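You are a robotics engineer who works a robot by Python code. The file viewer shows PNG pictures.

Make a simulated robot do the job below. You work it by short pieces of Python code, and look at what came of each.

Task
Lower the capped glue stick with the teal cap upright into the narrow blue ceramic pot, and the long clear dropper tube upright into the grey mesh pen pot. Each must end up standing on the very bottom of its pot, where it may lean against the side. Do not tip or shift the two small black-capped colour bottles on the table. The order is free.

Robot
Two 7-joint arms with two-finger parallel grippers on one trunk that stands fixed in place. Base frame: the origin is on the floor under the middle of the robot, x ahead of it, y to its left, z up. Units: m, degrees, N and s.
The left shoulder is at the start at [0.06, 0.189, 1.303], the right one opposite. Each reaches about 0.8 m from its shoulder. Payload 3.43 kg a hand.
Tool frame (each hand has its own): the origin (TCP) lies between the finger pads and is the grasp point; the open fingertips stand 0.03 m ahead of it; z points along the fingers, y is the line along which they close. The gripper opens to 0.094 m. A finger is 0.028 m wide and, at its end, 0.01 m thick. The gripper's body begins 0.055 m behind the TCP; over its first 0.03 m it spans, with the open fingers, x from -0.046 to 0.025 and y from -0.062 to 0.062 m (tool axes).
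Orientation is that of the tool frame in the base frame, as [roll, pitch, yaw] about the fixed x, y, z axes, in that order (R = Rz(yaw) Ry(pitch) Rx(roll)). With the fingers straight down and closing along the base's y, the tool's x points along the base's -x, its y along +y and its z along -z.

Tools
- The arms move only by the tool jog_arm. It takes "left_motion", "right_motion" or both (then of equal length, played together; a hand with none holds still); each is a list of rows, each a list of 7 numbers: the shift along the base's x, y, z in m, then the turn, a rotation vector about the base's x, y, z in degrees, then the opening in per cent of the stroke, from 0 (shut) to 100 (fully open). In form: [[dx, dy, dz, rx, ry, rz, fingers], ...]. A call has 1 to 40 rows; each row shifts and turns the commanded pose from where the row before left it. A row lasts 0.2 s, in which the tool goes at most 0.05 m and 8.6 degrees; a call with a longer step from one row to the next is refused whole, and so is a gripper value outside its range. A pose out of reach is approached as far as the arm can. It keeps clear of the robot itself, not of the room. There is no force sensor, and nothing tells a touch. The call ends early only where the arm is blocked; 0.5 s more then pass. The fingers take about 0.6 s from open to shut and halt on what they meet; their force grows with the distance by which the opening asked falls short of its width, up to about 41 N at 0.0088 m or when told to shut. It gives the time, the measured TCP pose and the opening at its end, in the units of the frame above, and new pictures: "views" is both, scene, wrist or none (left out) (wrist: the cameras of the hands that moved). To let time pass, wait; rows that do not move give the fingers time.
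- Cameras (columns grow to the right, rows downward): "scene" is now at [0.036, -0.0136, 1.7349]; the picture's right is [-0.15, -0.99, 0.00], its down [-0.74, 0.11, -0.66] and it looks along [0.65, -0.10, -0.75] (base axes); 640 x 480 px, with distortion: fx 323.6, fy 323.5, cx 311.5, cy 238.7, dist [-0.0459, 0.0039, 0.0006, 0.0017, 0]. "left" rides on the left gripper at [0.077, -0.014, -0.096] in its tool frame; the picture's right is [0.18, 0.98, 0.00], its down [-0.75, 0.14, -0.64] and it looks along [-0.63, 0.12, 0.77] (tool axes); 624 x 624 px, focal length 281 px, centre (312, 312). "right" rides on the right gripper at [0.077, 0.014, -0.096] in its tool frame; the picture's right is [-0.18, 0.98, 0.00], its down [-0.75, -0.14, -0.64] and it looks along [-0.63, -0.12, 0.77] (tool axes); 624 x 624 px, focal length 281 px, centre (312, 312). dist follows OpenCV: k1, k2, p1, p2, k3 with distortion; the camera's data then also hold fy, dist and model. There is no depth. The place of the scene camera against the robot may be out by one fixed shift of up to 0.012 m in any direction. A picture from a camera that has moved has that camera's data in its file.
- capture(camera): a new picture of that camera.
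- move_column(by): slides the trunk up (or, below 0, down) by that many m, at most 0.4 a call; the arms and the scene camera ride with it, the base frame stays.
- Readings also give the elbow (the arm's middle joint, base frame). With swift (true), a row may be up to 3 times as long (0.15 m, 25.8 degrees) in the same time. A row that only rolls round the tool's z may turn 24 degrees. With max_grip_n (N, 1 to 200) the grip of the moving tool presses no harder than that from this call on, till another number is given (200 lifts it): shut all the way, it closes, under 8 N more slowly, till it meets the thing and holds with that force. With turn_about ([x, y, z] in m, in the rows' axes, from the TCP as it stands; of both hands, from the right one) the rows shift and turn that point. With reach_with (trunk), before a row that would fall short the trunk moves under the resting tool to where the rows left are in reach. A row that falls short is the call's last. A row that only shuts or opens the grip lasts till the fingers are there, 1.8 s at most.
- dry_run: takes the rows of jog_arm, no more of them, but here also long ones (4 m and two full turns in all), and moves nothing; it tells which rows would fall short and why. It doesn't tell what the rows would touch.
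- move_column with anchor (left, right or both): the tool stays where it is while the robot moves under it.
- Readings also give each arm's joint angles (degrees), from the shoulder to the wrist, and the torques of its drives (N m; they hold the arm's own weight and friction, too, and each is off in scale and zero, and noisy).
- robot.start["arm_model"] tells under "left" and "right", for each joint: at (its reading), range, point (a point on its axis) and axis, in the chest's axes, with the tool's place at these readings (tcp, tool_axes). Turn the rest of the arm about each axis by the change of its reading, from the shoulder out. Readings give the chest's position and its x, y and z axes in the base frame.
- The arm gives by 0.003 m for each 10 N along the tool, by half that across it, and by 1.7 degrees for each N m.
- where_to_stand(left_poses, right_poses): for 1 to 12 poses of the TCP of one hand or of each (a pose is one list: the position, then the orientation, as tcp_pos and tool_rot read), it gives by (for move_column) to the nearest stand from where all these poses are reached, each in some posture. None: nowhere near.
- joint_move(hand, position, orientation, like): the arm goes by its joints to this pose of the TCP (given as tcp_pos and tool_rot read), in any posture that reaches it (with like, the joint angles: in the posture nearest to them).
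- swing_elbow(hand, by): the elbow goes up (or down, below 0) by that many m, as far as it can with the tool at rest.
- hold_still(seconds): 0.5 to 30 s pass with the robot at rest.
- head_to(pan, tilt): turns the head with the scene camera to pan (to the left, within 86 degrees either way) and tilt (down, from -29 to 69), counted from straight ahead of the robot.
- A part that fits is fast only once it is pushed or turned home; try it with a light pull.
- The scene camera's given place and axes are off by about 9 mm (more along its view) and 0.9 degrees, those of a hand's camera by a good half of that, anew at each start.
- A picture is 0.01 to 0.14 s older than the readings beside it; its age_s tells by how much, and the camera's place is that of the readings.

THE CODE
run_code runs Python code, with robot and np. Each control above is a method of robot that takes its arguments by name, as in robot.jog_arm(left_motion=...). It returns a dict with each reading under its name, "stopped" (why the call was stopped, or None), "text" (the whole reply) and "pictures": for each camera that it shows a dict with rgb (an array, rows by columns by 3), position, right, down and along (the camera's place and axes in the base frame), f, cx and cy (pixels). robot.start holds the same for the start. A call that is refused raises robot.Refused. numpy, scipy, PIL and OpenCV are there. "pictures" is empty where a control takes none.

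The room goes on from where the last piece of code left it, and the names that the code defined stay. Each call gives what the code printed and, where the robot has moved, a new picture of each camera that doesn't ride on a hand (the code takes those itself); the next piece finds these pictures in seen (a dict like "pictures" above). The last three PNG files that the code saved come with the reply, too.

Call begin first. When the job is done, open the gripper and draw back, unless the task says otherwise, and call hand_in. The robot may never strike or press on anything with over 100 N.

Request:
begin()

```text
The code runs in /workdir/runs/start0.
clock: 0.0
left_tcp_pos: [0.3615, 0.2033, 1.1531]
left_tool_rot: [-180.0, -0.1, -180.0]
left_finger_gap: 0.094
left_joint angles: [2.9, 8.4, 23.1, 119.0, 0.0, 29.6, -2.9]
left_joint torques: [0.26, -12.15, -9.09, -5.42, 0.12, -0.07, -0.03]
left_elbow: [0.1968, 0.1955, 1.5756]
right_tcp_pos: [0.3769, -0.1689, 1.1277]
right_tool_rot: [180.0, -0.1, 180.0]
right_finger_gap: 0.094
right_joint angles: [-3.7, 6.1, 37.8, 106.1, 0.0, 30.0, 3.7]
right_joint torques: [0.45, -8.91, -8.86, -2.88, -0.24, 0.03, -0.01]
right_elbow: [0.2116, -0.1782, 1.5502]
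trunk travel left (down, up): [-0.875, 0.115]
chest position: [0.0025, -0.0003, 1.3025]
chest axes: [[1.0, -0.0002, -0.0013], [0.0002, 1.0, -0.0001], [0.0013, 0.0001, 1.0]]
head pan, tilt: [-8.3, 48.6]
at 0 s; pictures: scene
```

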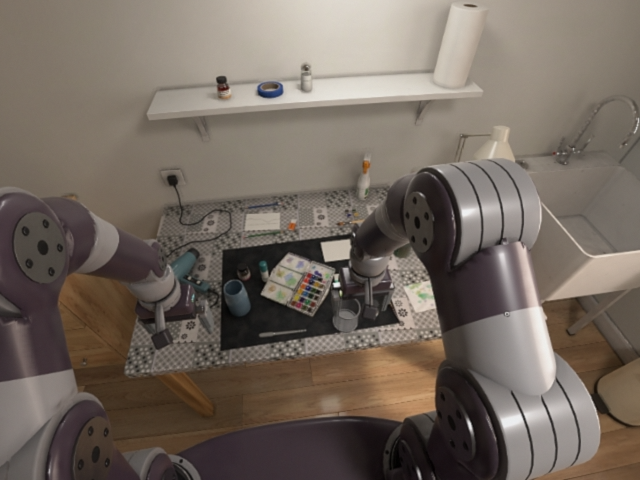

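```python
from PIL import Image
import cv2, json
print({k:(v if k not in('pictures','text') else None) for k,v in robot.start.items()})
P={}
for c in ['left','right','scene']:
    r=robot.capture(camera=c)
    p=r['pictures'][c]; P[c]=p
    print(c,{k:v for k,v in p.items() if k!='rgb'})
Image.fromarray(P['left']['rgb']).save('l.png')
Image.fromarray(P['right']['rgb']).save('r.png')
Image.fromarray(P['scene']['rgb'][180:400,130:460]).resize((1320,880),Image.BICUBIC).save('s.png')
```

```text
{'stopped': None, 'text': None, 'clock': 0.0, 'left_tcp_pos': [0.3615, 0.2033, 1.1531], 'left_tool_rot': [-180.0, -0.1, -180.0], 'left_finger_gap': 0.094, 'left_joint angles': [2.9, 8.4, 23.1, 119.0, 0.0, 29.6, -2.9], 'left_joint torques': [0.26, -12.15, -9.09, -5.42, 0.12, -0.07, -0.03], 'left_elbow': [0.1968, 0.1955, 1.5756], 'right_tcp_pos': [0.3769, -0.1689, 1.1277], 'right_tool_rot': [180.0, -0.1, 180.0], 'right_finger_gap': 0.094, 'right_joint angles': [-3.7, 6.1, 37.8, 106.1, 0.0, 30.0, 3.7], 'right_joint torques': [0.45, -8.91, -8.86, -2.88, -0.24, 0.03, -0.01], 'right_elbow': [0.2116, -0.1782, 1.5502], 'trunk travel left (down, up)': [-0.875, 0.115], 'chest position': [0.0025, -0.0003, 1.3025], 'chest axes': [[1.0, -0.0002, -0.0013], [0.0002, 1.0, -0.0001], [0.0013, 0.0001, 1.0]], 'head pan, tilt': [-8.3, 48.6], 'pictures': None, 'arm_model': {'left': {'at': [2.87, 8.37, 23.11, 118.95, 0.0, 29.56, -2.89], 'range': [[-129.0, 129.0], [-18.0, 155.0], [-26.0, 95.0], [2.0, 147.0], [-164.0, 164.0], [-115.0, 55.0], [-172.0, 172.0]], 'point': [[0.0584, 0.1887, -0.0995], [0.0583, 0.1887, 0.0005], [0.0812, 0.1898, 0.1576], [0.1934, 0.1955, 0.275], [0.2662, 0.1991, 0.2169], [0.3571, 0.2037, 0.0571], [0.3572, 0.2037, -0.0129]], 'axis': [[-0.0013, -0.0001, 1.0], [-0.0501, 0.9987, 0.0],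 [-0.0501, 0.9987, 0.0], [-0.0501, 0.9987, 0.0], [-0.4939, -0.0248, 0.8691], [-0.0502, 0.9987, 0.0], [-0.0014, -0.0001, 1.0]], 'slides': [False, False, False, False, False, False, False], 'tcp': [0.3574, 0.2037, -0.1479], 'tool_axes': [[-1.0, 0.0002, -0.0014], [0.0002, 1.0, 0.0001], [0.0014, 0.0001, -1.0]]}, 'right': {'at': [-3.71, 6.06, 37.77, 106.13, 0.0, 30.02, 3.73], 'range': [[-129.0, 129.0], [-18.0, 155.0], [-26.0, 95.0], [2.0, 147.0], [-164.0, 164.0], [-115.0, 55.0], [-172.0, 172.0]], 'point': [[0.0584, -0.1889, -0.0995], [0.0583, -0.189, 0.0005], [0.0748, -0.1879, 0.1584], [0.2094, -0.1792, 0.249], [0.2827, -0.1744, 0.1916], [0.3748, -0.1684, 0.0325], [0.3749, -0.1684, -0.0375]], 'axis': [[0.0013, 0.0001, -1.0], [-0.0647, 0.9979, 0.0], [-0.0647, 0.9979, 0.0], [-0.0647, 0.9979, 0.0], [0.5007, 0.0325, -0.865], [-0.0648, 0.9979, 0.0], [0.0016, 0.0001, -1.0]], 'slides': [False, False, False, False, False, False, False], 'tcp': [0.3751, -0.1684, -0.1725], 'tool_axes': [[-1.0, 0.0002, -0.0016], [0.0002, 1.0, 0.0001], [0.0016, 0.0001, -1.0]]}}}
left {'position': array([0.284 , 0.19  , 1.2499]), 'right': array([-1.845e-01,  9.828e-01,  6.000e-04]), 'down': array([0.755 , 0.1414, 0.6403]), 'along': array([ 0.6293,  0.1187, -0.7682]), 'f': 280.6, 'cx': 312.0, 'cy': 312.0, 'age_s': 0.032}
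right {'position': array([ 0.3023, -0.1552,  1.225 ]), 'right': array([ 0.1846,  0.9828, -0.    ]), 'down': array([ 0.7546, -0.1418,  0.6408]), 'along': array([ 0.6297, -0.1184, -0.7677]), 'f': 280.6, 'cx': 312.0, 'cy': 312.0, 'age_s': 0.022}
scene {'position': array([ 0.036 , -0.0136,  1.7349]), 'right': array([-1.451e-01, -9.894e-01,  3.000e-04]), 'down': array([-0.7429,  0.1087, -0.6606]), 'along': array([ 0.6535, -0.096 , -0.7508]), 'f': 323.6, 'cx': 311.5, 'cy': 238.7, 'fy': 323.5, 'dist': array([-0.0459,  0.0039,  0.0006,  0.0017,  0.    ]), 'model': 'radial', 'age_s': 0.026}
at 0 s; pictures: l.png, r.png, s.png
```

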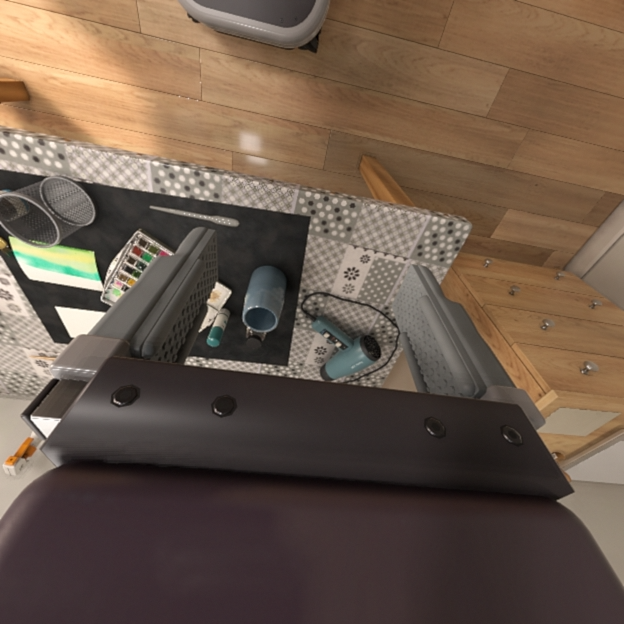

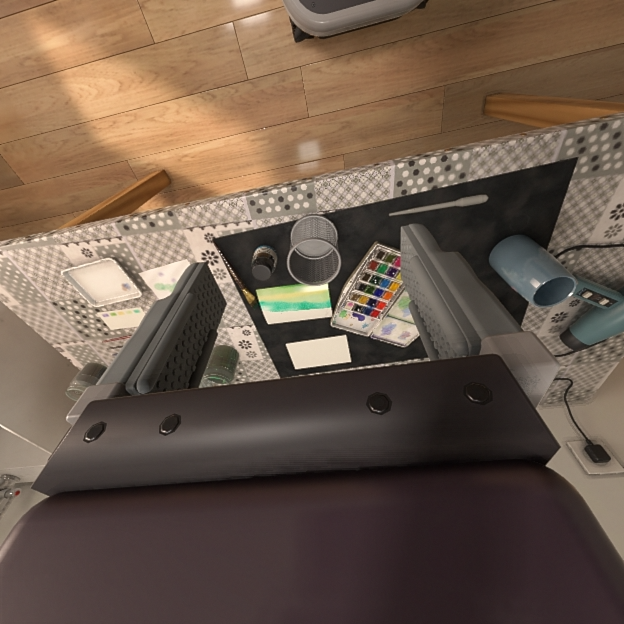

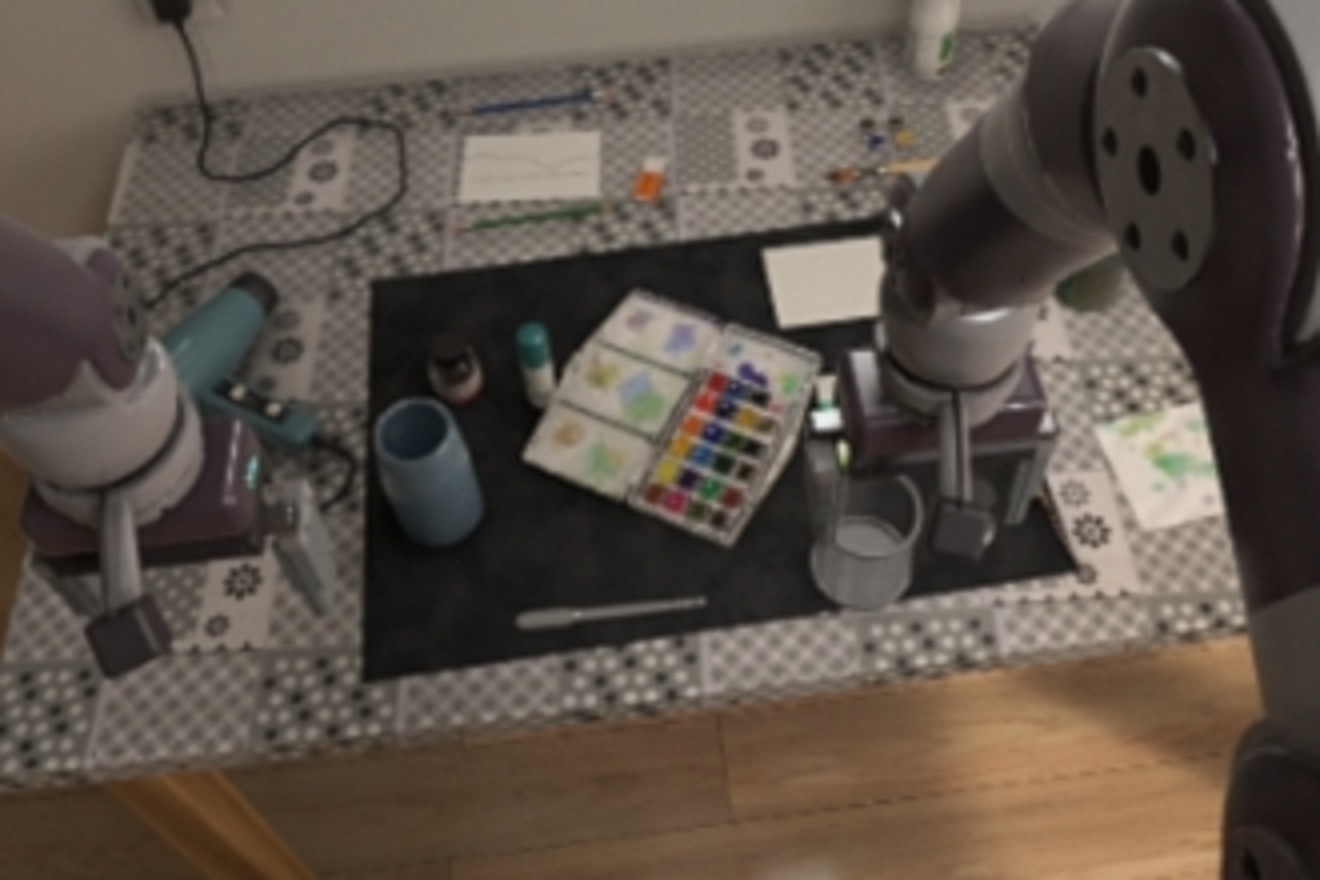

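```python
from scipy.spatial.transform import Rotation as Rot
def ray(p,u,v):
    if 'dist' in p:
        K=np.array([[p['f'],0,p['cx']],[0,p['fy'],p['cy']],[0,0,1]])
        x,y=cv2.undistortPoints(np.array([[[u,v]]],float),K,np.array(p['dist']))[0,0]
    else:
        x=(u-p['cx'])/p['f']; y=(v-p['cy'])/p['f']
    d=x*np.array(p['right'])+y*np.array(p['down'])+np.array(p['along'])
    return np.array(p['position']),d/np.linalg.norm(d)
def proj(p,X):
    X=np.atleast_2d(X)-p['position']
    c=np.stack([X@p['right'],X@p['down'],X@p['along']],1)
    if 'dist' in p:
        K=np.array([[p['f'],0,p['cx']],[0,p['fy'],p['cy']],[0,0,1]])
        return cv2.projectPoints(c,np.zeros(3),np.zeros(3),K,np.array(p['dist']))[0][:,0]
    return np.stack([p['cx']+p['f']*c[:,0]/c[:,2],p['cy']+p['f']*c[:,1]/c[:,2]],1)
def onz(p,u,v,z):
    o,d=ray(p,u,v); return o+d*(z-o[2])/d[2]
def tri(*obs):
    A=np.zeros((3,3));b=np.zeros(3);R=[]
    for p,u,v in obs:
        o,d=ray(p,u,v);M=np.eye(3)-np.outer(d,d);A+=M;b+=M@o;R.append((o,M))
    X=np.linalg.solve(A,b)
    return X.round(4),[round(float(np.linalg.norm(M@(X-o))),4) for o,M in R]
def crop(p,x0,y0,x1,y1,name,s=None,grid=True):
    im=p['rgb'][y0:y1,x0:x1]
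    s=s or max(1,int(1100/max(x1-x0,y1-y0)))
    im=cv2.resize(im,None,fx=s,fy=s,interpolation=cv2.INTER_CUBIC).copy()
    if grid:
        st=10 if s>=5 else 20
        for x in range((x0//st+1)*st,x1,st):
            X=int((x-x0+0.5)*s); cv2.line(im,(X,0),(X,8),(255,255,0),1); cv2.putText(im,str(x),(X-12,20),0,0.36,(255,255,0),1)
        for y in range((y0//st+1)*st,y1,st):
            Y=int((y-y0+0.5)*s); cv2.line(im,(0,Y),(8,Y),(255,255,0),1); cv2.putText(im,str(y),(10,Y+4),0,0.36,(255,255,0),1)
    if name: Image.fromarray(im).save(name)
    return im
P0=dict(P)
crop(P['left'],130,180,330,380,'l.png',5)
crop(P['right'],230,150,590,330,'r.png',4)
crop(P['scene'],210,240,390,360,'s.png',7)
```

```text
at 0 s; pictures: l.png, r.png, s.png
```

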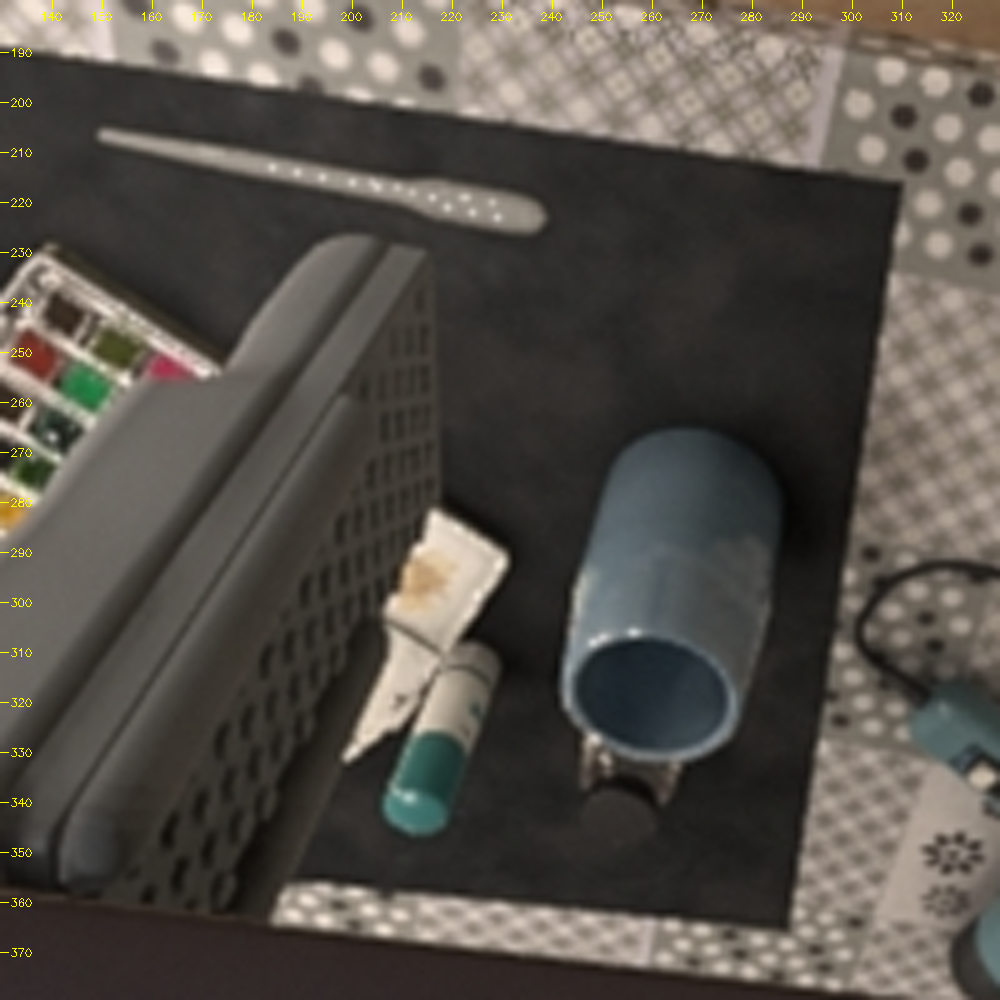

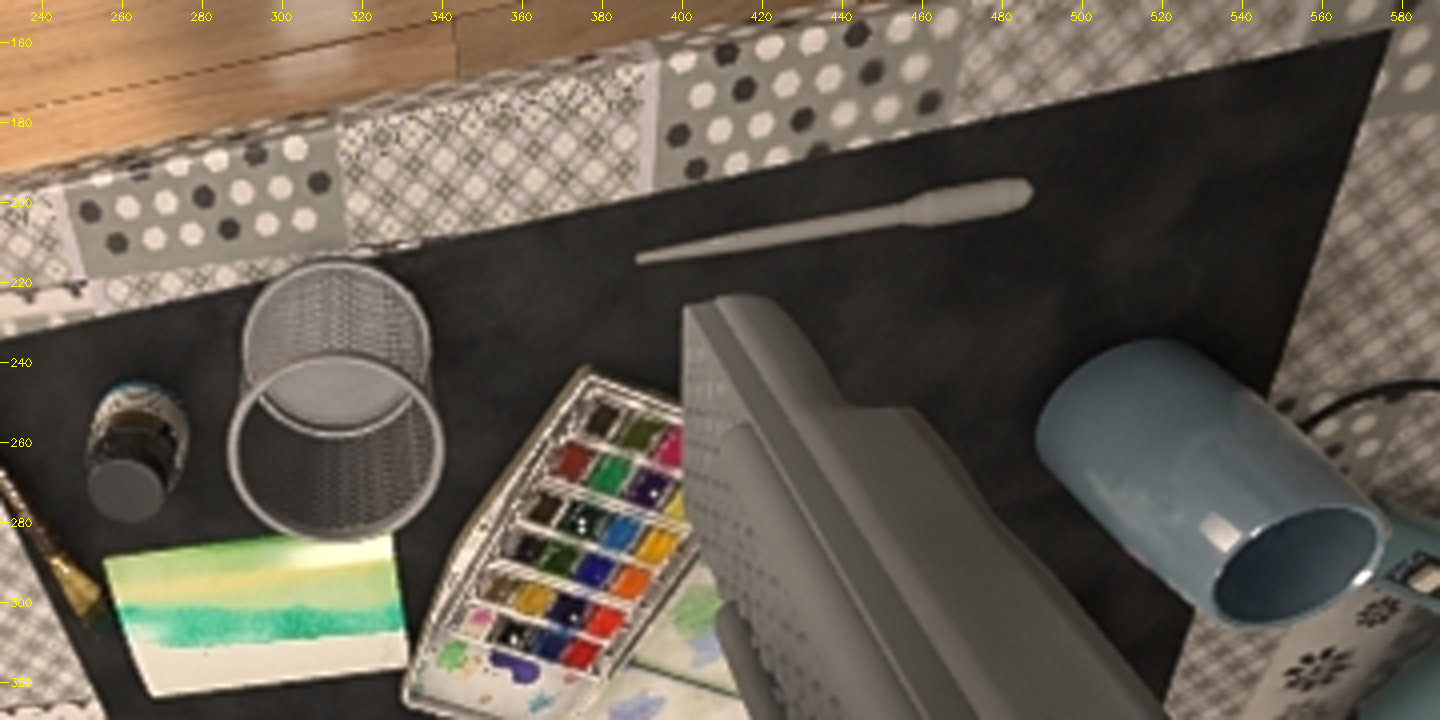

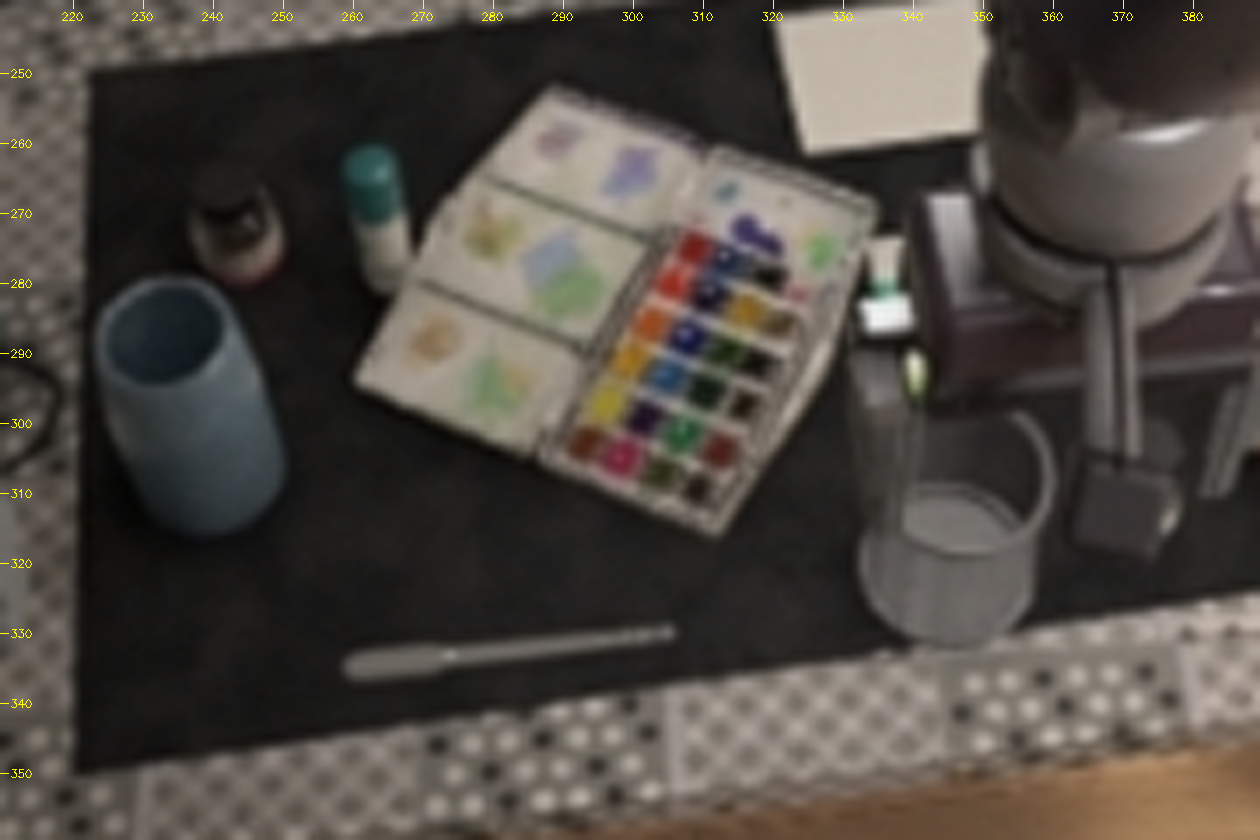

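```python
L,R,S=P0['left'],P0['right'],P0['scene']
print('tip',tri((L,149.5,206.4),(R,388.3,214.3),(S,306,329.8)),tri((L,149.5,206.4),(R,388.3,214.3)))
print('bulb end',tri((L,238.8,223),(R,487.8,197),(S,258.7,334.7)),tri((L,238.8,223),(R,487.8,197)))
print('mat corner',tri((L,309.8,216),(R,577.5,156.5),(S,220.3,350)),tri((L,309.8,216),(R,577.5,156.5)))
print('blue rim',tri((L,260.2,318.5),(R,554,290.5),(S,233,286.8)),tri((L,260.2,318.5),(R,554,290.5)))
print('glue top',tri((L,212.6,341.5),(S,262.8,263)))
print('bottle top',tri((L,253.2,342),(S,241.5,265)))
print('grey rim',tri((R,313.5,261.2),(S,348.5,307.5)))
print('grey bot',tri((R,313.7,236),(S,345,320)))
crop(L,0,160,140,290,'l.png',7)
```

```text
tip (array([ 0.506 , -0.0614,  0.7477]), [0.0029, 0.0031, 0.003]) (array([ 0.5056, -0.0596,  0.7487]), [0.0026, 0.0026])
bulb end (array([0.5033, 0.0941, 0.759 ]), [0.0042, 0.0042, 0.0061]) (array([0.5031, 0.0976, 0.7574]), [0.0027, 0.0027])
mat corner (array([0.4684, 0.2158, 0.7568]), [0.0056, 0.0049, 0.0072]) (array([0.4687, 0.2214, 0.7512]), [0.0032, 0.0032])
blue rim (array([0.6158, 0.1561, 0.8799]), [0.0052, 0.0044, 0.0075]) (array([0.6164, 0.1608, 0.8781]), [0.0027, 0.0027])
glue top (array([0.743 , 0.059 , 0.8284]), [0.0052, 0.0052])
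bottle top (array([0.7769, 0.1399, 0.785 ]), [0.0039, 0.0039])
grey rim (array([ 0.4819, -0.187 ,  0.904 ]), [0.0001, 0.0001])
grey bot (array([ 0.4964, -0.1886,  0.7979]), [0.0006, 0.0006])
at 0 s; pictures: l.png
```

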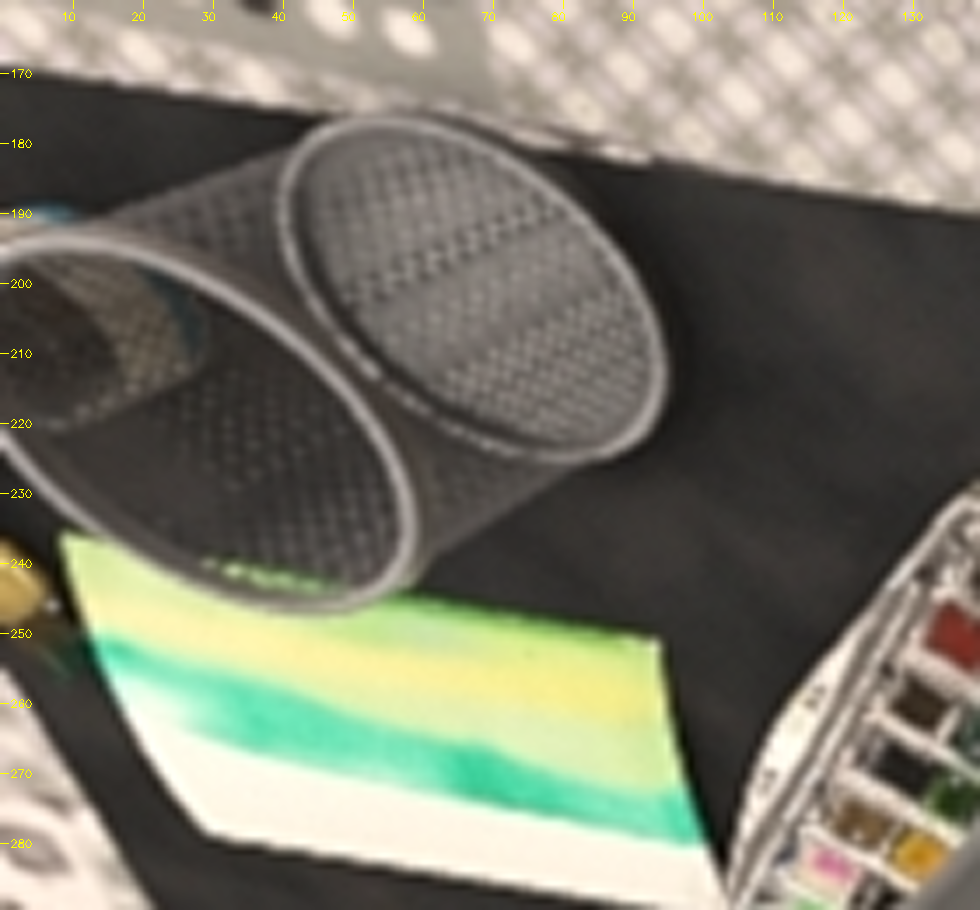

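```python
print('grey bot',tri((R,313.7,236),(L,67.5,200.5)))
print('grey rim',tri((R,313.5,261.2),(L,25.5,220)))
print('paper c',tri((R,255.3,289),(L,8.3,235.8)))
for z in (0.84,0.85):print(onz(R,287,261,z),onz(R,340,261,z))
print(onz(L,242.5,318,0.878),onz(L,277.8,319,0.878),onz(L,244.7,318,0.878),onz(L,275.6,319,0.878))
print('glue',onz(L,206.5,341,0.828),onz(L,219.2,342,0.828), onz(L,223.5,313,0.75),onz(S,265,278.5,0.75))
print('bottle',onz(L,253.2,342,0.81),onz(S,244,276,0.75))
print('bottle2',onz(R,261,271,0.81),onz(R,265,256,0.75))
```

```text
grey bot (array([ 0.5174, -0.192 ,  0.7565]), [0.0026, 0.0026])
grey rim (array([ 0.5164, -0.1927,  0.8466]), [0.0022, 0.0022])
paper c (array([ 0.6143, -0.3337,  0.7467]), [0.0022, 0.0022])
[ 0.50961282 -0.23366143  0.84      ] [ 0.52479541 -0.15283014  0.84      ]
[ 0.50422807 -0.23162347  0.85      ] [ 0.51901631 -0.15289169  0.85      ]
[0.62459908 0.13002552 0.878     ] [0.6155224  0.19120727 0.878     ] [0.62388833 0.13382248 0.878     ] [0.61623542 0.18739807 0.878     ]
glue [0.75062643 0.04809543 0.828     ] [0.74875424 0.07474303 0.828     ] [0.73435668 0.0655209  0.75      ] [0.72572768 0.05730198 0.75      ]
bottle [0.75458135 0.14466353 0.81      ] [0.74792665 0.13367989 0.75      ]
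bottle2 [ 0.53640771 -0.28832869  0.81      ] [ 0.54000661 -0.29029702  0.75      ]
at 0 s; pictures: none, as the robot has not moved
```

```python
R0=np.diag([-1.,1,-1])
def RX(a): return Rot.from_euler('x',a,degrees=True).as_matrix()
def RY(a): return Rot.from_euler('y',a,degrees=True).as_matrix()
def RZ(a): return Rot.from_euler('z',a,degrees=True).as_matrix()
def rpy(R): return Rot.from_matrix(R).as_euler('xyz',degrees=True).round(2).tolist()
def Rm(e): return Rot.from_euler('xyz',e,degrees=True).as_matrix()
def pose(p,R): return [float(x) for x in p]+rpy(R)
for a in (0,20,30,40,50,60):
    r=robot.where_to_stand(left_poses=[pose([0.745,0.06,0.82],RZ(-8)@RY(-a)@R0)])
    print(a,r['text'])
for z in (0.87,1.0):
    r=robot.where_to_stand(left_poses=[pose([0.616,0.16,z],R0)])
    print(z,r['text'])
r=robot.where_to_stand(left_poses=[pose([0.616,0.16,z],R0) for z in (0.87,1.0)]+[pose([0.55,0.06,0.85],R0)])
print(r)
```

```text
0 by: None
20 by: None
30 by: None
40 by: None
50 by: -0.3
60 by: -0.4
0.87 by: None
1.0 by: None
{'stopped': None, 'text': 'by: None', 'by': None, 'pictures': {}}
at 0 s; pictures: scene
```

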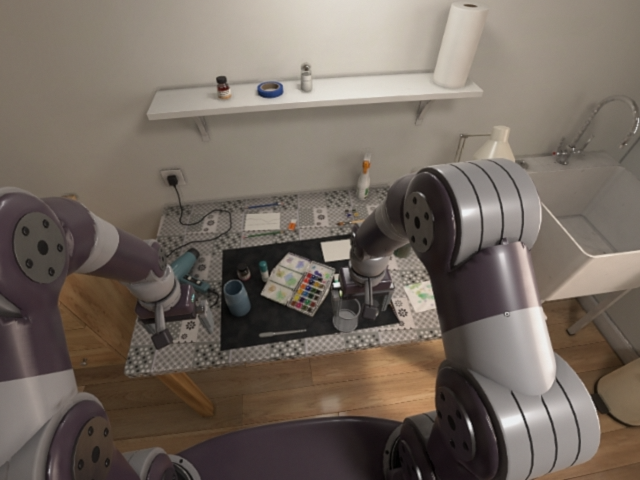

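```python
from scipy.optimize import least_squares
AM=robot.start['arm_model']
def fk(h,q,cz=1.3025,pts=False):
    m=AM[h];R=np.eye(3);t=np.zeros(3);out=[]
    for i in range(7):
        p=np.array(m['point'][i]);a=np.array(m['axis'][i]);a/=np.linalg.norm(a)
        out.append(R@p+t)
        Ri=Rot.from_rotvec(a*np.radians(q[i]-m['at'][i])).as_matrix()
        t=R@(p-Ri@p)+t;R=R@Ri
    c=np.array([0.0025,-0.0003,cz]);C=np.array(robot.start['chest axes']).T
    X=c+C@(R@np.array(m['tcp'])+t);Rt=C@R@np.array(m['tool_axes']).T
    if pts: return X,Rt,np.array([c+C@o for o in out])
    return X,Rt
def ik(h,p,R,cz,q0=None,tries=1,margin=2):
    m=AM[h];lo=np.array(m['range'])[:,0]+margin;hi=np.array(m['range'])[:,1]-margin
    best=None;rng=np.random.default_rng(0)
    for k in range(tries):
        q=np.clip(np.array(q0 if q0 is not None else m['at'],float),lo+.1,hi-.1) if k==0 else lo+(hi-lo)*rng.random(7)
        def f(q):
            X,Rt=fk(h,q,cz);return np.r_[(X-p)*1000,Rot.from_matrix(Rt@R.T).as_rotvec()*200]
        s=least_squares(f,q,bounds=(lo,hi),max_nfev=60)
        e=np.linalg.norm(s.fun)
        if best is None or e<best[0]: best=(e,s.x)
        if e<0.5:break
    return round(best[0],1),best[1].round(0)
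print(fk('left',robot.start['left_joint angles']))
for cz in (1.3,1.2,1.1,1.0,0.9):
    print('cz',cz)
    for a in (0,10,20,30):
        print('  pot',a,ik('left',np.array([0.616,0.16,0.87]),RY(-a)@R0,cz),ik('left',np.array([0.616,0.16,1.0]),RY(-a)@R0,cz))
```

```text
(array([0.35920428, 0.20344315, 1.15386418]), array([[-1.00000021e+00,  5.10369781e-05, -1.81739882e-03],
       [ 5.09440583e-05,  1.00000004e+00, -9.71072589e-05],
       [ 1.81739388e-03, -9.72199258e-05, -1.00000018e+00]]))
cz 1.3
  pot 0 (np.float64(6.4), array([ -3., 107., -12.,  31.,  -0.,  53.,   3.])) (np.float64(0.1), array([ -3.,  83., -12.,  56.,  -0.,  53.,   3.]))
  pot 10 (np.float64(0.0), array([-3., 95., -5., 50., -1., 31.,  4.])) (np.float64(0.0), array([-3., 58., 30., 44., -1., 38.,  4.]))
  pot 20 (np.float64(0.0), array([-3., 80., 19., 47., -5., 14.,  8.])) (np.float64(0.0), array([-3., 65.,  2., 78., -5., 15.,  8.]))
  pot 30 (np.float64(0.0), array([ -4.,  83.,   8.,  66.,  14.,  -7., -11.])) (np.float64(3.8), array([-3., 65., -0., 89.,  7., -4., -4.]))
cz 1.2
  pot 0 (np.float64(0.0), array([-3., 82., -0., 45., -0., 53.,  3.])) (np.float64(12.0), array([ -3.,  67., -12.,  69.,  -0.,  53.,   3.]))
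  pot 10 (np.float64(4.6), array([-3., 58., 49., 19., -1., 42.,  4.])) (np.float64(0.0), array([-3., 44., 34., 44., -1., 48.,  4.]))
  pot 20 (np.float64(0.0), array([-3., 51., 57., 25., -2., 27.,  5.])) (np.float64(0.0), array([-3., 32., 51., 42., -2., 35.,  5.]))
  pot 30 (np.float64(4.5), array([-3., 66.,  7., 82.,  2., -5.,  0.])) (np.float64(0.0), array([ -4.,  44.,  12.,  86., -14.,   7.,  17.]))
cz 1.1
  pot 0 (np.float64(7.2), array([ -3.,  72., -12.,  66.,  -0.,  53.,   3.])) (np.float64(33.8), array([ -3.,  54., -12.,  77.,  -0.,  53.,   3.]))
  pot 10 (np.float64(8.7), array([ -3.,  66., -13.,  82.,  -1.,  33.,   4.])) (np.float64(2.5), array([ -3.,  54., -12.,  75.,  -1.,  53.,   3.]))
  pot 20 (np.float64(0.0), array([-3., 50., 14., 74., -3., 22.,  6.])) (np.float64(0.0), array([-3., 33., 20., 67., -2., 40.,  5.]))
  pot 30 (np.float64(0.0), array([-4., 28., 61., 45., -6., 17.,  9.])) (np.float64(0.0), array([-4., 19., 43., 61., -4., 27.,  7.]))
cz 1.0
  pot 0 (np.float64(26.4), array([ -3.,  57., -12.,  75.,  -0.,  53.,   3.])) (np.float64(63.2), array([ -3.,  42., -12.,  81.,  -0.,  53.,   3.]))
  pot 10 (np.float64(0.0), array([-3., 48.,  7., 65., -1., 51.,  4.])) (np.float64(31.8), array([ -3.,  42., -12.,  79.,  -1.,  53.,   3.]))
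  pot 20 (np.float64(0.0), array([-3., 33., 27., 64., -2., 37.,  5.])) (np.float64(0.5), array([ -3.,  42., -12.,  77.,  -1.,  53.,   4.]))
  pot 30 (np.float64(0.0), array([-4., 25., 36., 69., -5., 21.,  8.])) (np.float64(0.0), array([ -4.,  42., -22.,  94.,  -3.,  36.,   6.]))
cz 0.9
  pot 0 (np.float64(53.7), array([ -3.,  45., -12.,  80.,  -0.,  53.,   3.])) (np.float64(97.9), array([ -3.,  33., -12.,  81.,  -0.,  53.,   3.]))
  pot 10 (np.float64(22.4), array([ -3.,  45., -12.,  78.,  -1.,  53.,   3.])) (np.float64(66.5), array([ -3.,  33., -12.,  79.,  -1.,  53.,   3.]))
  pot 20 (np.float64(0.0), array([-3., 34.,  8., 69., -2., 49.,  4.])) (np.float64(35.1), array([ -3.,  33., -12.,  77.,  -1.,  53.,   4.]))
  pot 30 (np.float64(0.0), array([-4., 29.,  8., 82., -3., 32.,  6.])) (np.float64(3.8), array([ -4.,  33., -12.,  75.,  -2.,  53.,   4.]))
at 0 s; pictures: none, as the robot has not moved
```

```python
for a in (2,4,6,8,10,15):
    r=robot.where_to_stand(left_poses=[pose([0.616,0.16,z],RY(-a)@R0) for z in (0.88,1.0)])
    r2=robot.where_to_stand(left_poses=[pose([0.616,0.16,z],RY(-a)@R0) for z in (0.88,)])
    print(a,r['text'],r2['text'])
for a in (42,44,46,48):
    r=robot.where_to_stand(left_poses=[pose([0.745,0.06,0.82],RZ(-10)@RY(-a)@R0)])
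    print(a,r['text'])
r=robot.dry_run(left_motion=[[0.255,-0.043,-0.15,0,0,0,100],[0,0,-0.1,0,0,0,100]]);print(r['text'])
r=robot.dry_run(left_motion=[[0.255,-0.043,-0.15,0,-6,0,100],[0,0,-0.1,0,0,0,100]]);print(r['text'])
```

```text
2 by: None by: -0.2
4 by: -0.1 by: -0.2
6 by: -0.1 by: -0.2
8 by: -0.1 by: -0.2
10 by: -0.1 by: -0.2
15 by: -0.1 by: -0.2
42 by: -0.3
44 by: -0.3
46 by: -0.3
48 by: -0.3
every row is in reach
every row is in reach
at 0 s; pictures: scene
```

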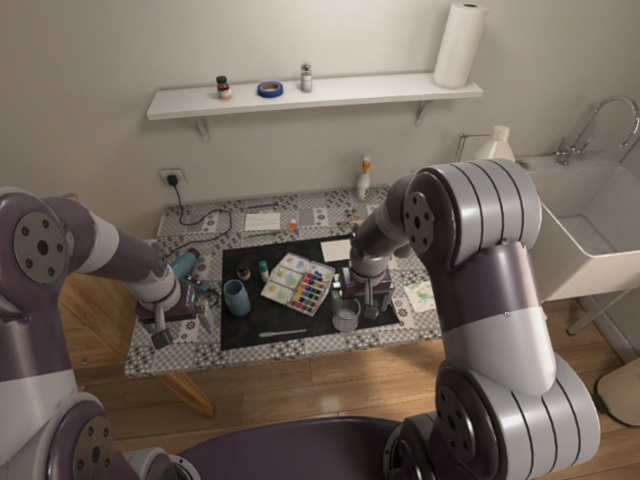

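```python
ST={'last':robot.start}
GR={'left':100,'right':100}
def upd(r):
    if 'left_tcp_pos' in r: ST['last']=r
    return r
def cur(h):
    r=ST['last'];return np.array(r[h+'_tcp_pos']),Rm(r[h+'_tool_rot'])
def rows_to(h,p,R,g=None,v=0.03,w=6,start=None):
    p0,Rc=start or cur(h)
    d=np.array(p)-p0;rv=np.degrees(Rot.from_matrix(R@Rc.T).as_rotvec())
    n=int(max(1,np.ceil(np.linalg.norm(d)/v),np.ceil(np.linalg.norm(rv)/w)))
    g=GR[h] if g is None else g
    return [[*map(float,d/n),*map(float,rv/n),float(g)] for _ in range(n)]
def show(h):
    r=ST['last'];print(h,'t',r['clock'],'pos',r[h+'_tcp_pos'],'rot',r[h+'_tool_rot'],'gap',r[h+'_finger_gap'],'q',r[h+'_joint angles'],'cz',r['chest position'][2],'stopped',r['stopped'])
def go(h,p,R=None,g=None,v=0.03,w=6,check=True,quiet=False,**kw):
    if R is None:R=cur(h)[1]
    rows=rows_to(h,p,R,g,v,w)
    if check:
        tot=np.sum(rows,0);tot[6]=rows[0][6]
        t=robot.dry_run(**{h+'_motion':rows if len(rows)<=40 else [tot.tolist()]})['text']
        if 'every row is in reach' not in t:
            print('DRY:',t);raise RuntimeError('out of reach')
    if g is not None:GR[h]=g
    for i in range(0,len(rows),40):
        r=upd(robot.jog_arm(**{h+'_motion':rows[i:i+40]},**kw))
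        if r['stopped']:
            print(r['text']);raise RuntimeError('stopped')
    if not quiet:show(h)
    return r
VIEWS={'left':[],'right':[]}
def snap(h,name=None):
    r=robot.capture(camera=h);p=r['pictures'][h]
    if h!='scene':
        p['tcp'],p['R']=cur(h);p['gap']=ST['last'][h+'_finger_gap'];VIEWS[h].append(p)
    if name:Image.fromarray(p['rgb']).save(name)
    return p
for h in ('left','right'):
    P0[h]['tcp'],P0[h]['R']=cur(h);VIEWS[h].append(P0[h])
r=upd(robot.move_column(by=-0.1));show('left');show('right')
go('left',[0.55,0.06,1.02],R0);a1=snap('left','a1.png')
go('left',[0.68,0.17,1.02],RY(-22)@R0);a2=snap('left','a2.png')
go('left',[0.56,0.17,1.0],RZ(-90)@R0);a3=snap('left','a3.png')
```

```text
left t 1.8 pos [0.3599, 0.2045, 1.0537] rot [-180.0, -0.1, -180.0] gap 0.094 q [2.9, 8.2, 23.6, 118.5, 0.0, 29.7, -3.0] cz 1.2043 stopped None
right t 1.8 pos [0.3782, -0.1679, 1.0288] rot [180.0, -0.1, 180.0] gap 0.094 q [-3.6, 6.3, 37.6, 106.1, 0.0, 30.0, 3.7] cz 1.2043 stopped None
left t 4.4 pos [0.5507, 0.0592, 1.0198] rot [-180.0, -0.1, -180.0] gap 0.094 q [-14.7, 48.1, 10.0, 69.8, 0.0, 52.1, 14.7] cz 1.204 stopped None
left t 6.6 pos [0.6792, 0.169, 1.0196] rot [180.0, 22.1, 179.8] gap 0.094 q [-2.0, 57.0, 8.0, 57.1, -1.2, 35.8, 2.7] cz 1.204 stopped None
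left t 10.2 pos [0.5596, 0.1708, 1.0021] rot [-179.8, 0.3, 90.2] gap 0.094 q [-1.9, 47.1, 13.7, 70.2, 0.4, 49.1, -88.1] cz 1.2039 stopped None
at 10 s; pictures: scene, a1.png, a2.png, a3.png
```

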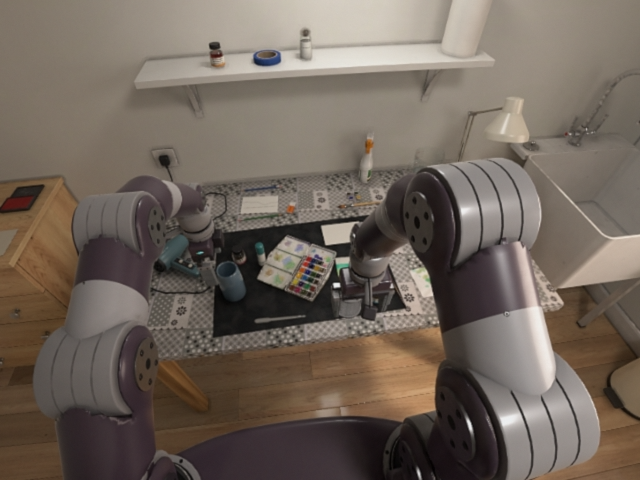

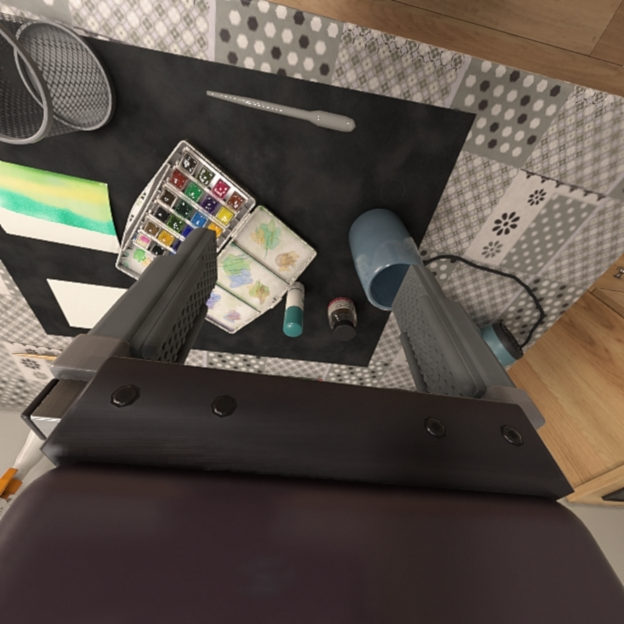

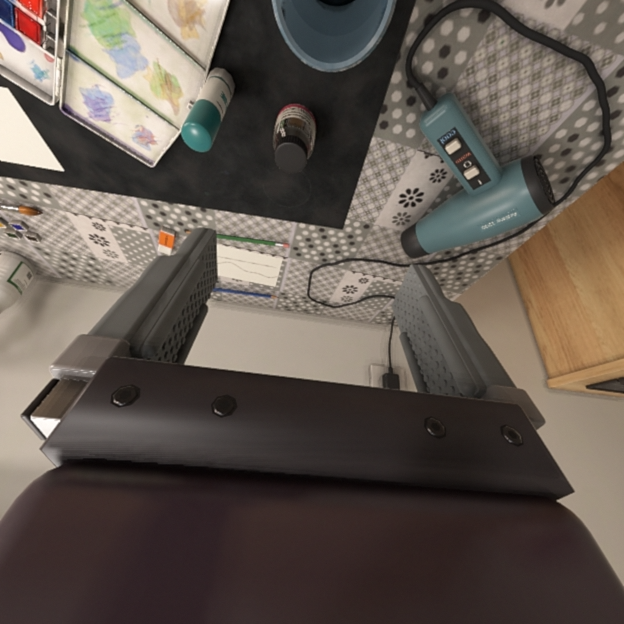

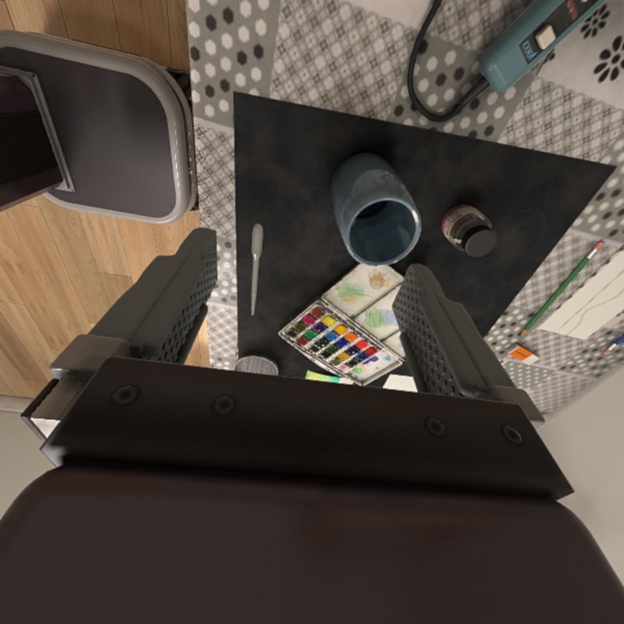

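```python
CO={'left':np.array([0.077,-0.014,-0.096]),'right':np.array([0.077,0.014,-0.096])}
def cam_to(h,c,R,**k): return go(h,np.array(c)-R@CO[h],R,**k)
Rv=RZ(-150)@R0
cam_to('left',[0.616,0.16,1.06],Rv,w=8);b1=snap('left','a1.png')
cam_to('left',[0.59,0.13,1.06],Rv);b2=snap('left','a2.png')
cam_to('left',[0.63,0.195,1.06],Rv);b3=snap('left','a3.png')
```

```text
left t 12.9 pos [0.5575, 0.1095, 0.9646] rot [180.0, 0.1, 29.8] gap 0.094 q [-9.0, 51.4, 15.1, 67.6, 0.0, 45.7, -141.1] cz 1.2039 stopped None
left t 13.9 pos [0.5289, 0.0805, 0.9639] rot [179.8, -0.4, 30.0] gap 0.094 q [-13.1, 46.8, 18.2, 73.6, -0.1, 40.8, -136.9] cz 1.2039 stopped None
left t 15.0 pos [0.5718, 0.1442, 0.9616] rot [179.9, 0.3, 30.2] gap 0.094 q [-4.8, 54.1, 13.8, 64.2, 0.3, 48.0, -145.1] cz 1.204 stopped None
at 15 s; pictures: scene, a1.png, a2.png, a3.png
```

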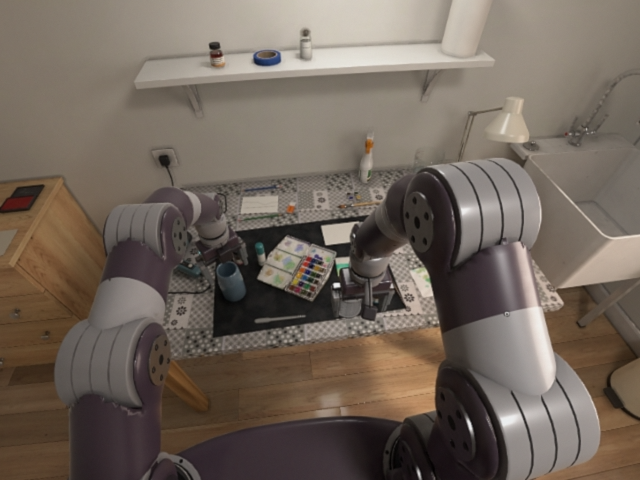

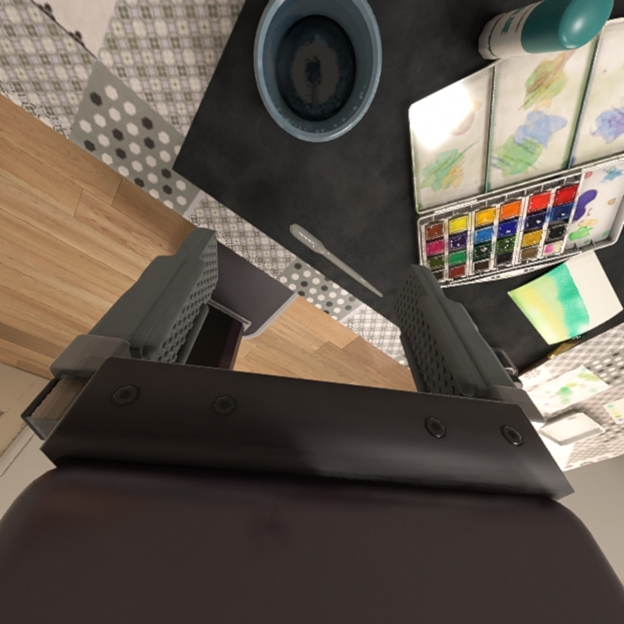

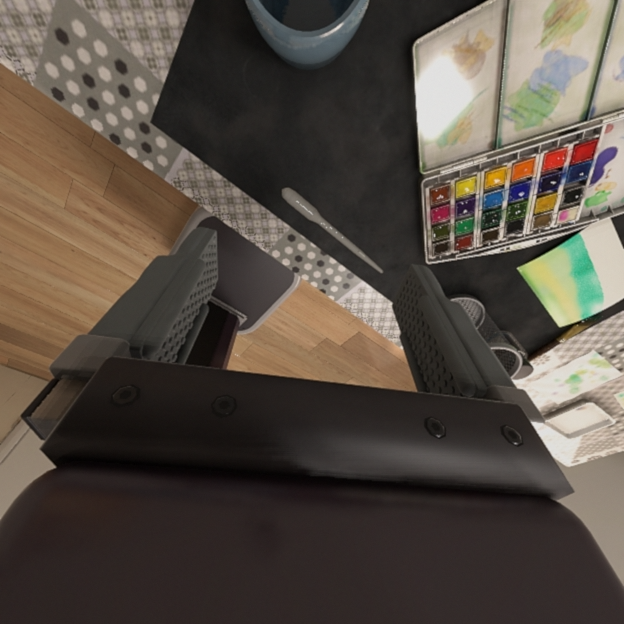

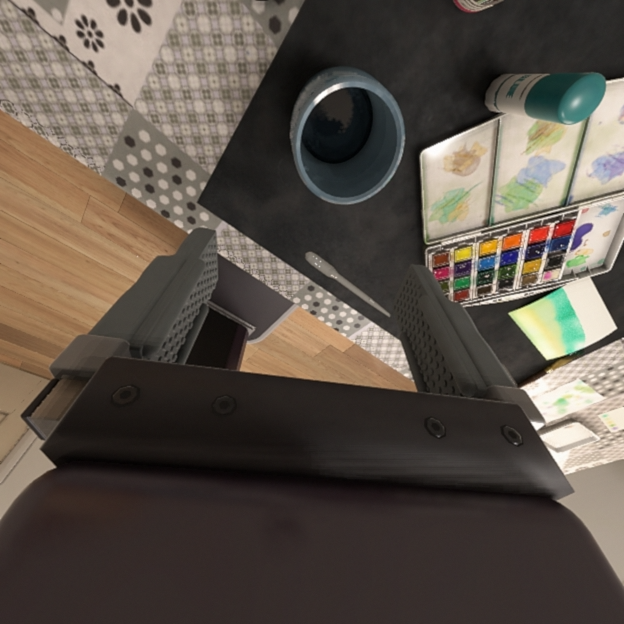

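```python
def maskof(h):
    m=np.zeros((624,624),np.uint8)
    poly=np.array([[0,0],[623,0],[623,400],[545,400],[425,255],[385,280],[395,375],[195,355],[225,290],[222,220],[190,220],[45,350],[0,390]])
    if h=='right': poly[:,0]=623-poly[:,0]
    cv2.fillPoly(m,[poly],255);return m
def ortho(p,z,x0,x1,y0,y1,res,img=None):
    # picture up = +x, left = +y
    xs=np.arange(x1,x0,-res);ys=np.arange(y1,y0,-res)
    Xg,Yg=np.meshgrid(xs,ys,indexing='ij')
    Pn=np.stack([Xg.ravel(),Yg.ravel(),np.full(Xg.size,z)],1)
    uv=proj(p,Pn);uv[((Pn-p['position'])@p['along'])<0.01]=-100
    uv=uv.reshape(*Xg.shape,2).astype(np.float32)
    return cv2.remap(p['rgb'] if img is None else img,uv[...,0],uv[...,1],cv2.INTER_CUBIC if img is None else cv2.INTER_NEAREST)
sift=cv2.SIFT_create(4000,contrastThreshold=0.02)
BOX=(0.40,1.0,-0.6,0.5);RES=0.0008
def feats(p,h):
    if 'kp' in p:return
    o=ortho(p,0.752,*BOX,RES);m=cv2.erode(ortho(p,0.752,*BOX,RES,maskof(h)),np.ones((13,13),np.uint8))
    k,d=sift.detectAndCompute(cv2.cvtColor(o,cv2.COLOR_RGB2GRAY),m)
    pt=np.array([q.pt for q in k]);W=np.stack([BOX[1]-pt[:,1]*RES,BOX[3]-pt[:,0]*RES,np.full(len(pt),0.752)],1)
    p['kp']=(W,proj(p,W),d)
def matches(a,b,gate=0.014):
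    Wa,ua,da=a['kp'];Wb,ub,db=b['kp']
    D=np.linalg.norm(Wa[:,None,:2]-Wb[None,:,:2],axis=2)
    E=np.sqrt(np.maximum((da**2).sum(1)[:,None]+(db**2).sum(1)[None]-2*da@db.T,0));E[D>gate]=1e4
    j=E.argmin(1);s=np.sort(E,1);ok=(s[:,0]<220)&(s[:,0]<0.7*s[:,1])&(E.argmin(0)[j]==np.arange(len(j)))
    return ua[ok],ub[j[ok]]
def corr(p,x,e=None):
    # x: camera offset in tool axes (3) and rotvec in tool axes (3)
    q=dict(p);R=p['R'];dR=R@Rot.from_rotvec(x[3:6]).as_matrix()@R.T
    if e is not None:dR=Rot.from_rotvec(e[3:6]).as_matrix()@dR
    q['position']=np.array(p['position'])+R@x[:3]+(0 if e is None else e[:3])
    for k in('right','down','along'):q[k]=dR@p[k]
    return q
def rays(p,uv):
    d=((uv[:,0:1]-p['cx'])/p['f'])*p['right']+((uv[:,1:2]-p['cy'])/p['f'])*p['down']+p['along'];return d
def onzN(p,uv,z):
    d=rays(p,uv);return p['position']+d*((z-p['position'][2])/d[:,2:3])
def calib(views,hs):
    for p,h in zip(views,hs):feats(p,h)
    M=[]
    for i in range(len(views)):
        for j in range(i+1,len(views)):
            ua,ub=matches(views[i],views[j])
            if len(ua)>=12:
                k=np.random.default_rng(0).permutation(len(ua))[:120];M.append((i,j,ua[k],ub[k]))
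    n=len(views)
    def f(x):
        V=[corr(p,x[0:6] if h=='left' else x[6:12],x[13+6*i:19+6*i]) for i,(p,h) in enumerate(zip(views,hs))]
        r=[]
        for i,j,ua,ub in M:
            e=(proj(V[j],onzN(V[i],ua,x[12]))-ub).ravel()
            r.append(np.sign(e)*np.sqrt(np.log1p((e/0.7)**2))*0.5)
        r.append(x[:12]/np.tile([.004]*3+[.007]*3,2))
        r.append(x[13:]/np.tile([.0005]*3+[.002]*3,n))
        return np.concatenate(r)
    x=np.zeros(13+6*n);x[12]=0.752
    s=least_squares(f,x,x_scale=0.001,max_nfev=60);x=s.x
    V=[corr(p,x[0:6] if h=='left' else x[6:12],x[13+6*i:19+6*i]) for i,(p,h) in enumerate(zip(views,hs))]
    print([(i,j,len(ua),round(float(np.median(np.linalg.norm(proj(V[j],onzN(V[i],ua,x[12]))-ub,axis=1))),2)) for i,j,ua,ub in M])
    cov=np.linalg.inv(s.jac.T@s.jac);sd=np.sqrt(np.diag(cov))
    print('L',x[:3].round(4),np.degrees(x[3:6]).round(2),'sd',sd[:6].round(4));print('R',x[6:9].round(4),np.degrees(x[9:12]).round(2),'sd',sd[6:12].round(4));print('z',x[12],sd[12])
    print((x[13:].reshape(-1,6)*[1000,1000,1000,57.3,57.3,57.3]).round(2))
    return x,V
import time;t=time.time()
xc,VC=calib(VIEWS['left']+VIEWS['right'],['left']*len(VIEWS['left'])+['right']*len(VIEWS['right']))
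print(time.time()-t)
```

```text
[(0, 1, 120, 0.18), (0, 2, 120, 0.26), (0, 3, 120, 0.28), (0, 4, 120, 0.28), (0, 5, 120, 0.32), (0, 6, 120, 0.41), (0, 7, 120, 0.24), (1, 2, 120, 0.28), (1, 3, 120, 0.19), (1, 4, 120, 0.2), (1, 5, 120, 0.25), (1, 6, 120, 0.34), (1, 7, 120, 0.23), (2, 3, 120, 0.43), (2, 4, 95, 0.33), (2, 5, 79, 0.32), (2, 6, 76, 0.57), (2, 7, 56, 0.17), (3, 4, 120, 0.19), (3, 5, 120, 0.2), (3, 6, 120, 0.33), (3, 7, 120, 0.3), (4, 5, 120, 0.75), (4, 6, 120, 0.27), (4, 7, 120, 0.24), (5, 6, 120, 0.44), (5, 7, 120, 0.31), (6, 7, 120, 0.31)]
L [-0.0015  0.0004  0.0002] [ 0.2   0.23 -0.05] sd [0.0004 0.0003 0.0018 0.0009 0.001  0.0022]
R [-0.003   0.0056  0.0006] [ 0.17 -0.14  0.35] sd [0.0011 0.001  0.0018 0.0022 0.0023 0.0027]
z 0.7519534182598917 0.002226482058632858
[[ 0.3  -0.16  0.23  0.06 -0.   -0.07]
 [-0.31 -0.34 -0.38  0.03  0.04  0.03]
 [ 0.18  0.45 -0.65  0.08  0.04 -0.04]
 [-0.01  0.15  0.68  0.06  0.01 -0.07]
 [-0.03 -0.43  0.47  0.04  0.07  0.11]
 [-0.39 -0.03 -0.21  0.   -0.02 -0.07]
 [ 0.23  0.27 -0.13  0.03  0.14  0.15]
 [ 0.05  0.09 -0.01 -0.01 -0.01 -0.03]]
30.19045114517212
at 15 s; pictures: none, as the robot has not moved
```

```python
def C(p,h='left'): return corr(p,xc[0:6] if h=='left' else xc[6:12])
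def orthog(p,z,cx,cy,half,res,gain=1.0):
    o=ortho(p,z,cx-half,cx+half,cy-half,cy+half,res);o=(255*(o/255.)**(1/gain)).astype(np.uint8).copy()
    for x in np.arange(np.ceil((cx-half)*100),(cx+half)*100):
        Y=int(round((cx+half-x/100)/res));cv2.line(o,(0,Y),(8,Y),(255,255,0),1);cv2.putText(o,'%d'%x,(10,Y+4),0,0.36,(255,255,0),1)
    for y in np.arange(np.ceil((cy-half)*100),(cy+half)*100):
        X=int(round((cy+half-y/100)/res));cv2.line(o,(X,0),(X,8),(255,255,0),1);cv2.putText(o,'%d'%y,(X-8,20),0,0.36,(255,255,0),1)
    return o
ims=[orthog(VC[i],0.876,0.616,0.16,0.05,0.0002,1.6)[:500,:500] for i in (0,3,4,6,2,7)]
Image.fromarray(np.vstack([np.hstack(ims[:3]),np.hstack(ims[3:])])).save('a1.png')
ims=[orthog(VC[i],0.758,0.616,0.16,0.05,0.0002,2.0)[:500,:500] for i in (4,6,2)]
Image.fromarray(np.hstack(ims)).save('a2.png')
ims=[crop(a1,270,270,330,350,None,7),crop(a2,170,55,250,160,None,6),crop(b3,475,55,615,135,None,6)]
def hcat(ims):
    H=max(i.shape[0] for i in ims);return np.hstack([np.pad(i,((0,H-i.shape[0]),(0,4),(0,0))) for i in ims])
Image.fromarray(hcat(ims)).save('a3.png')
```

```text
at 15 s; pictures: a1.png, a2.png, a3.png
```

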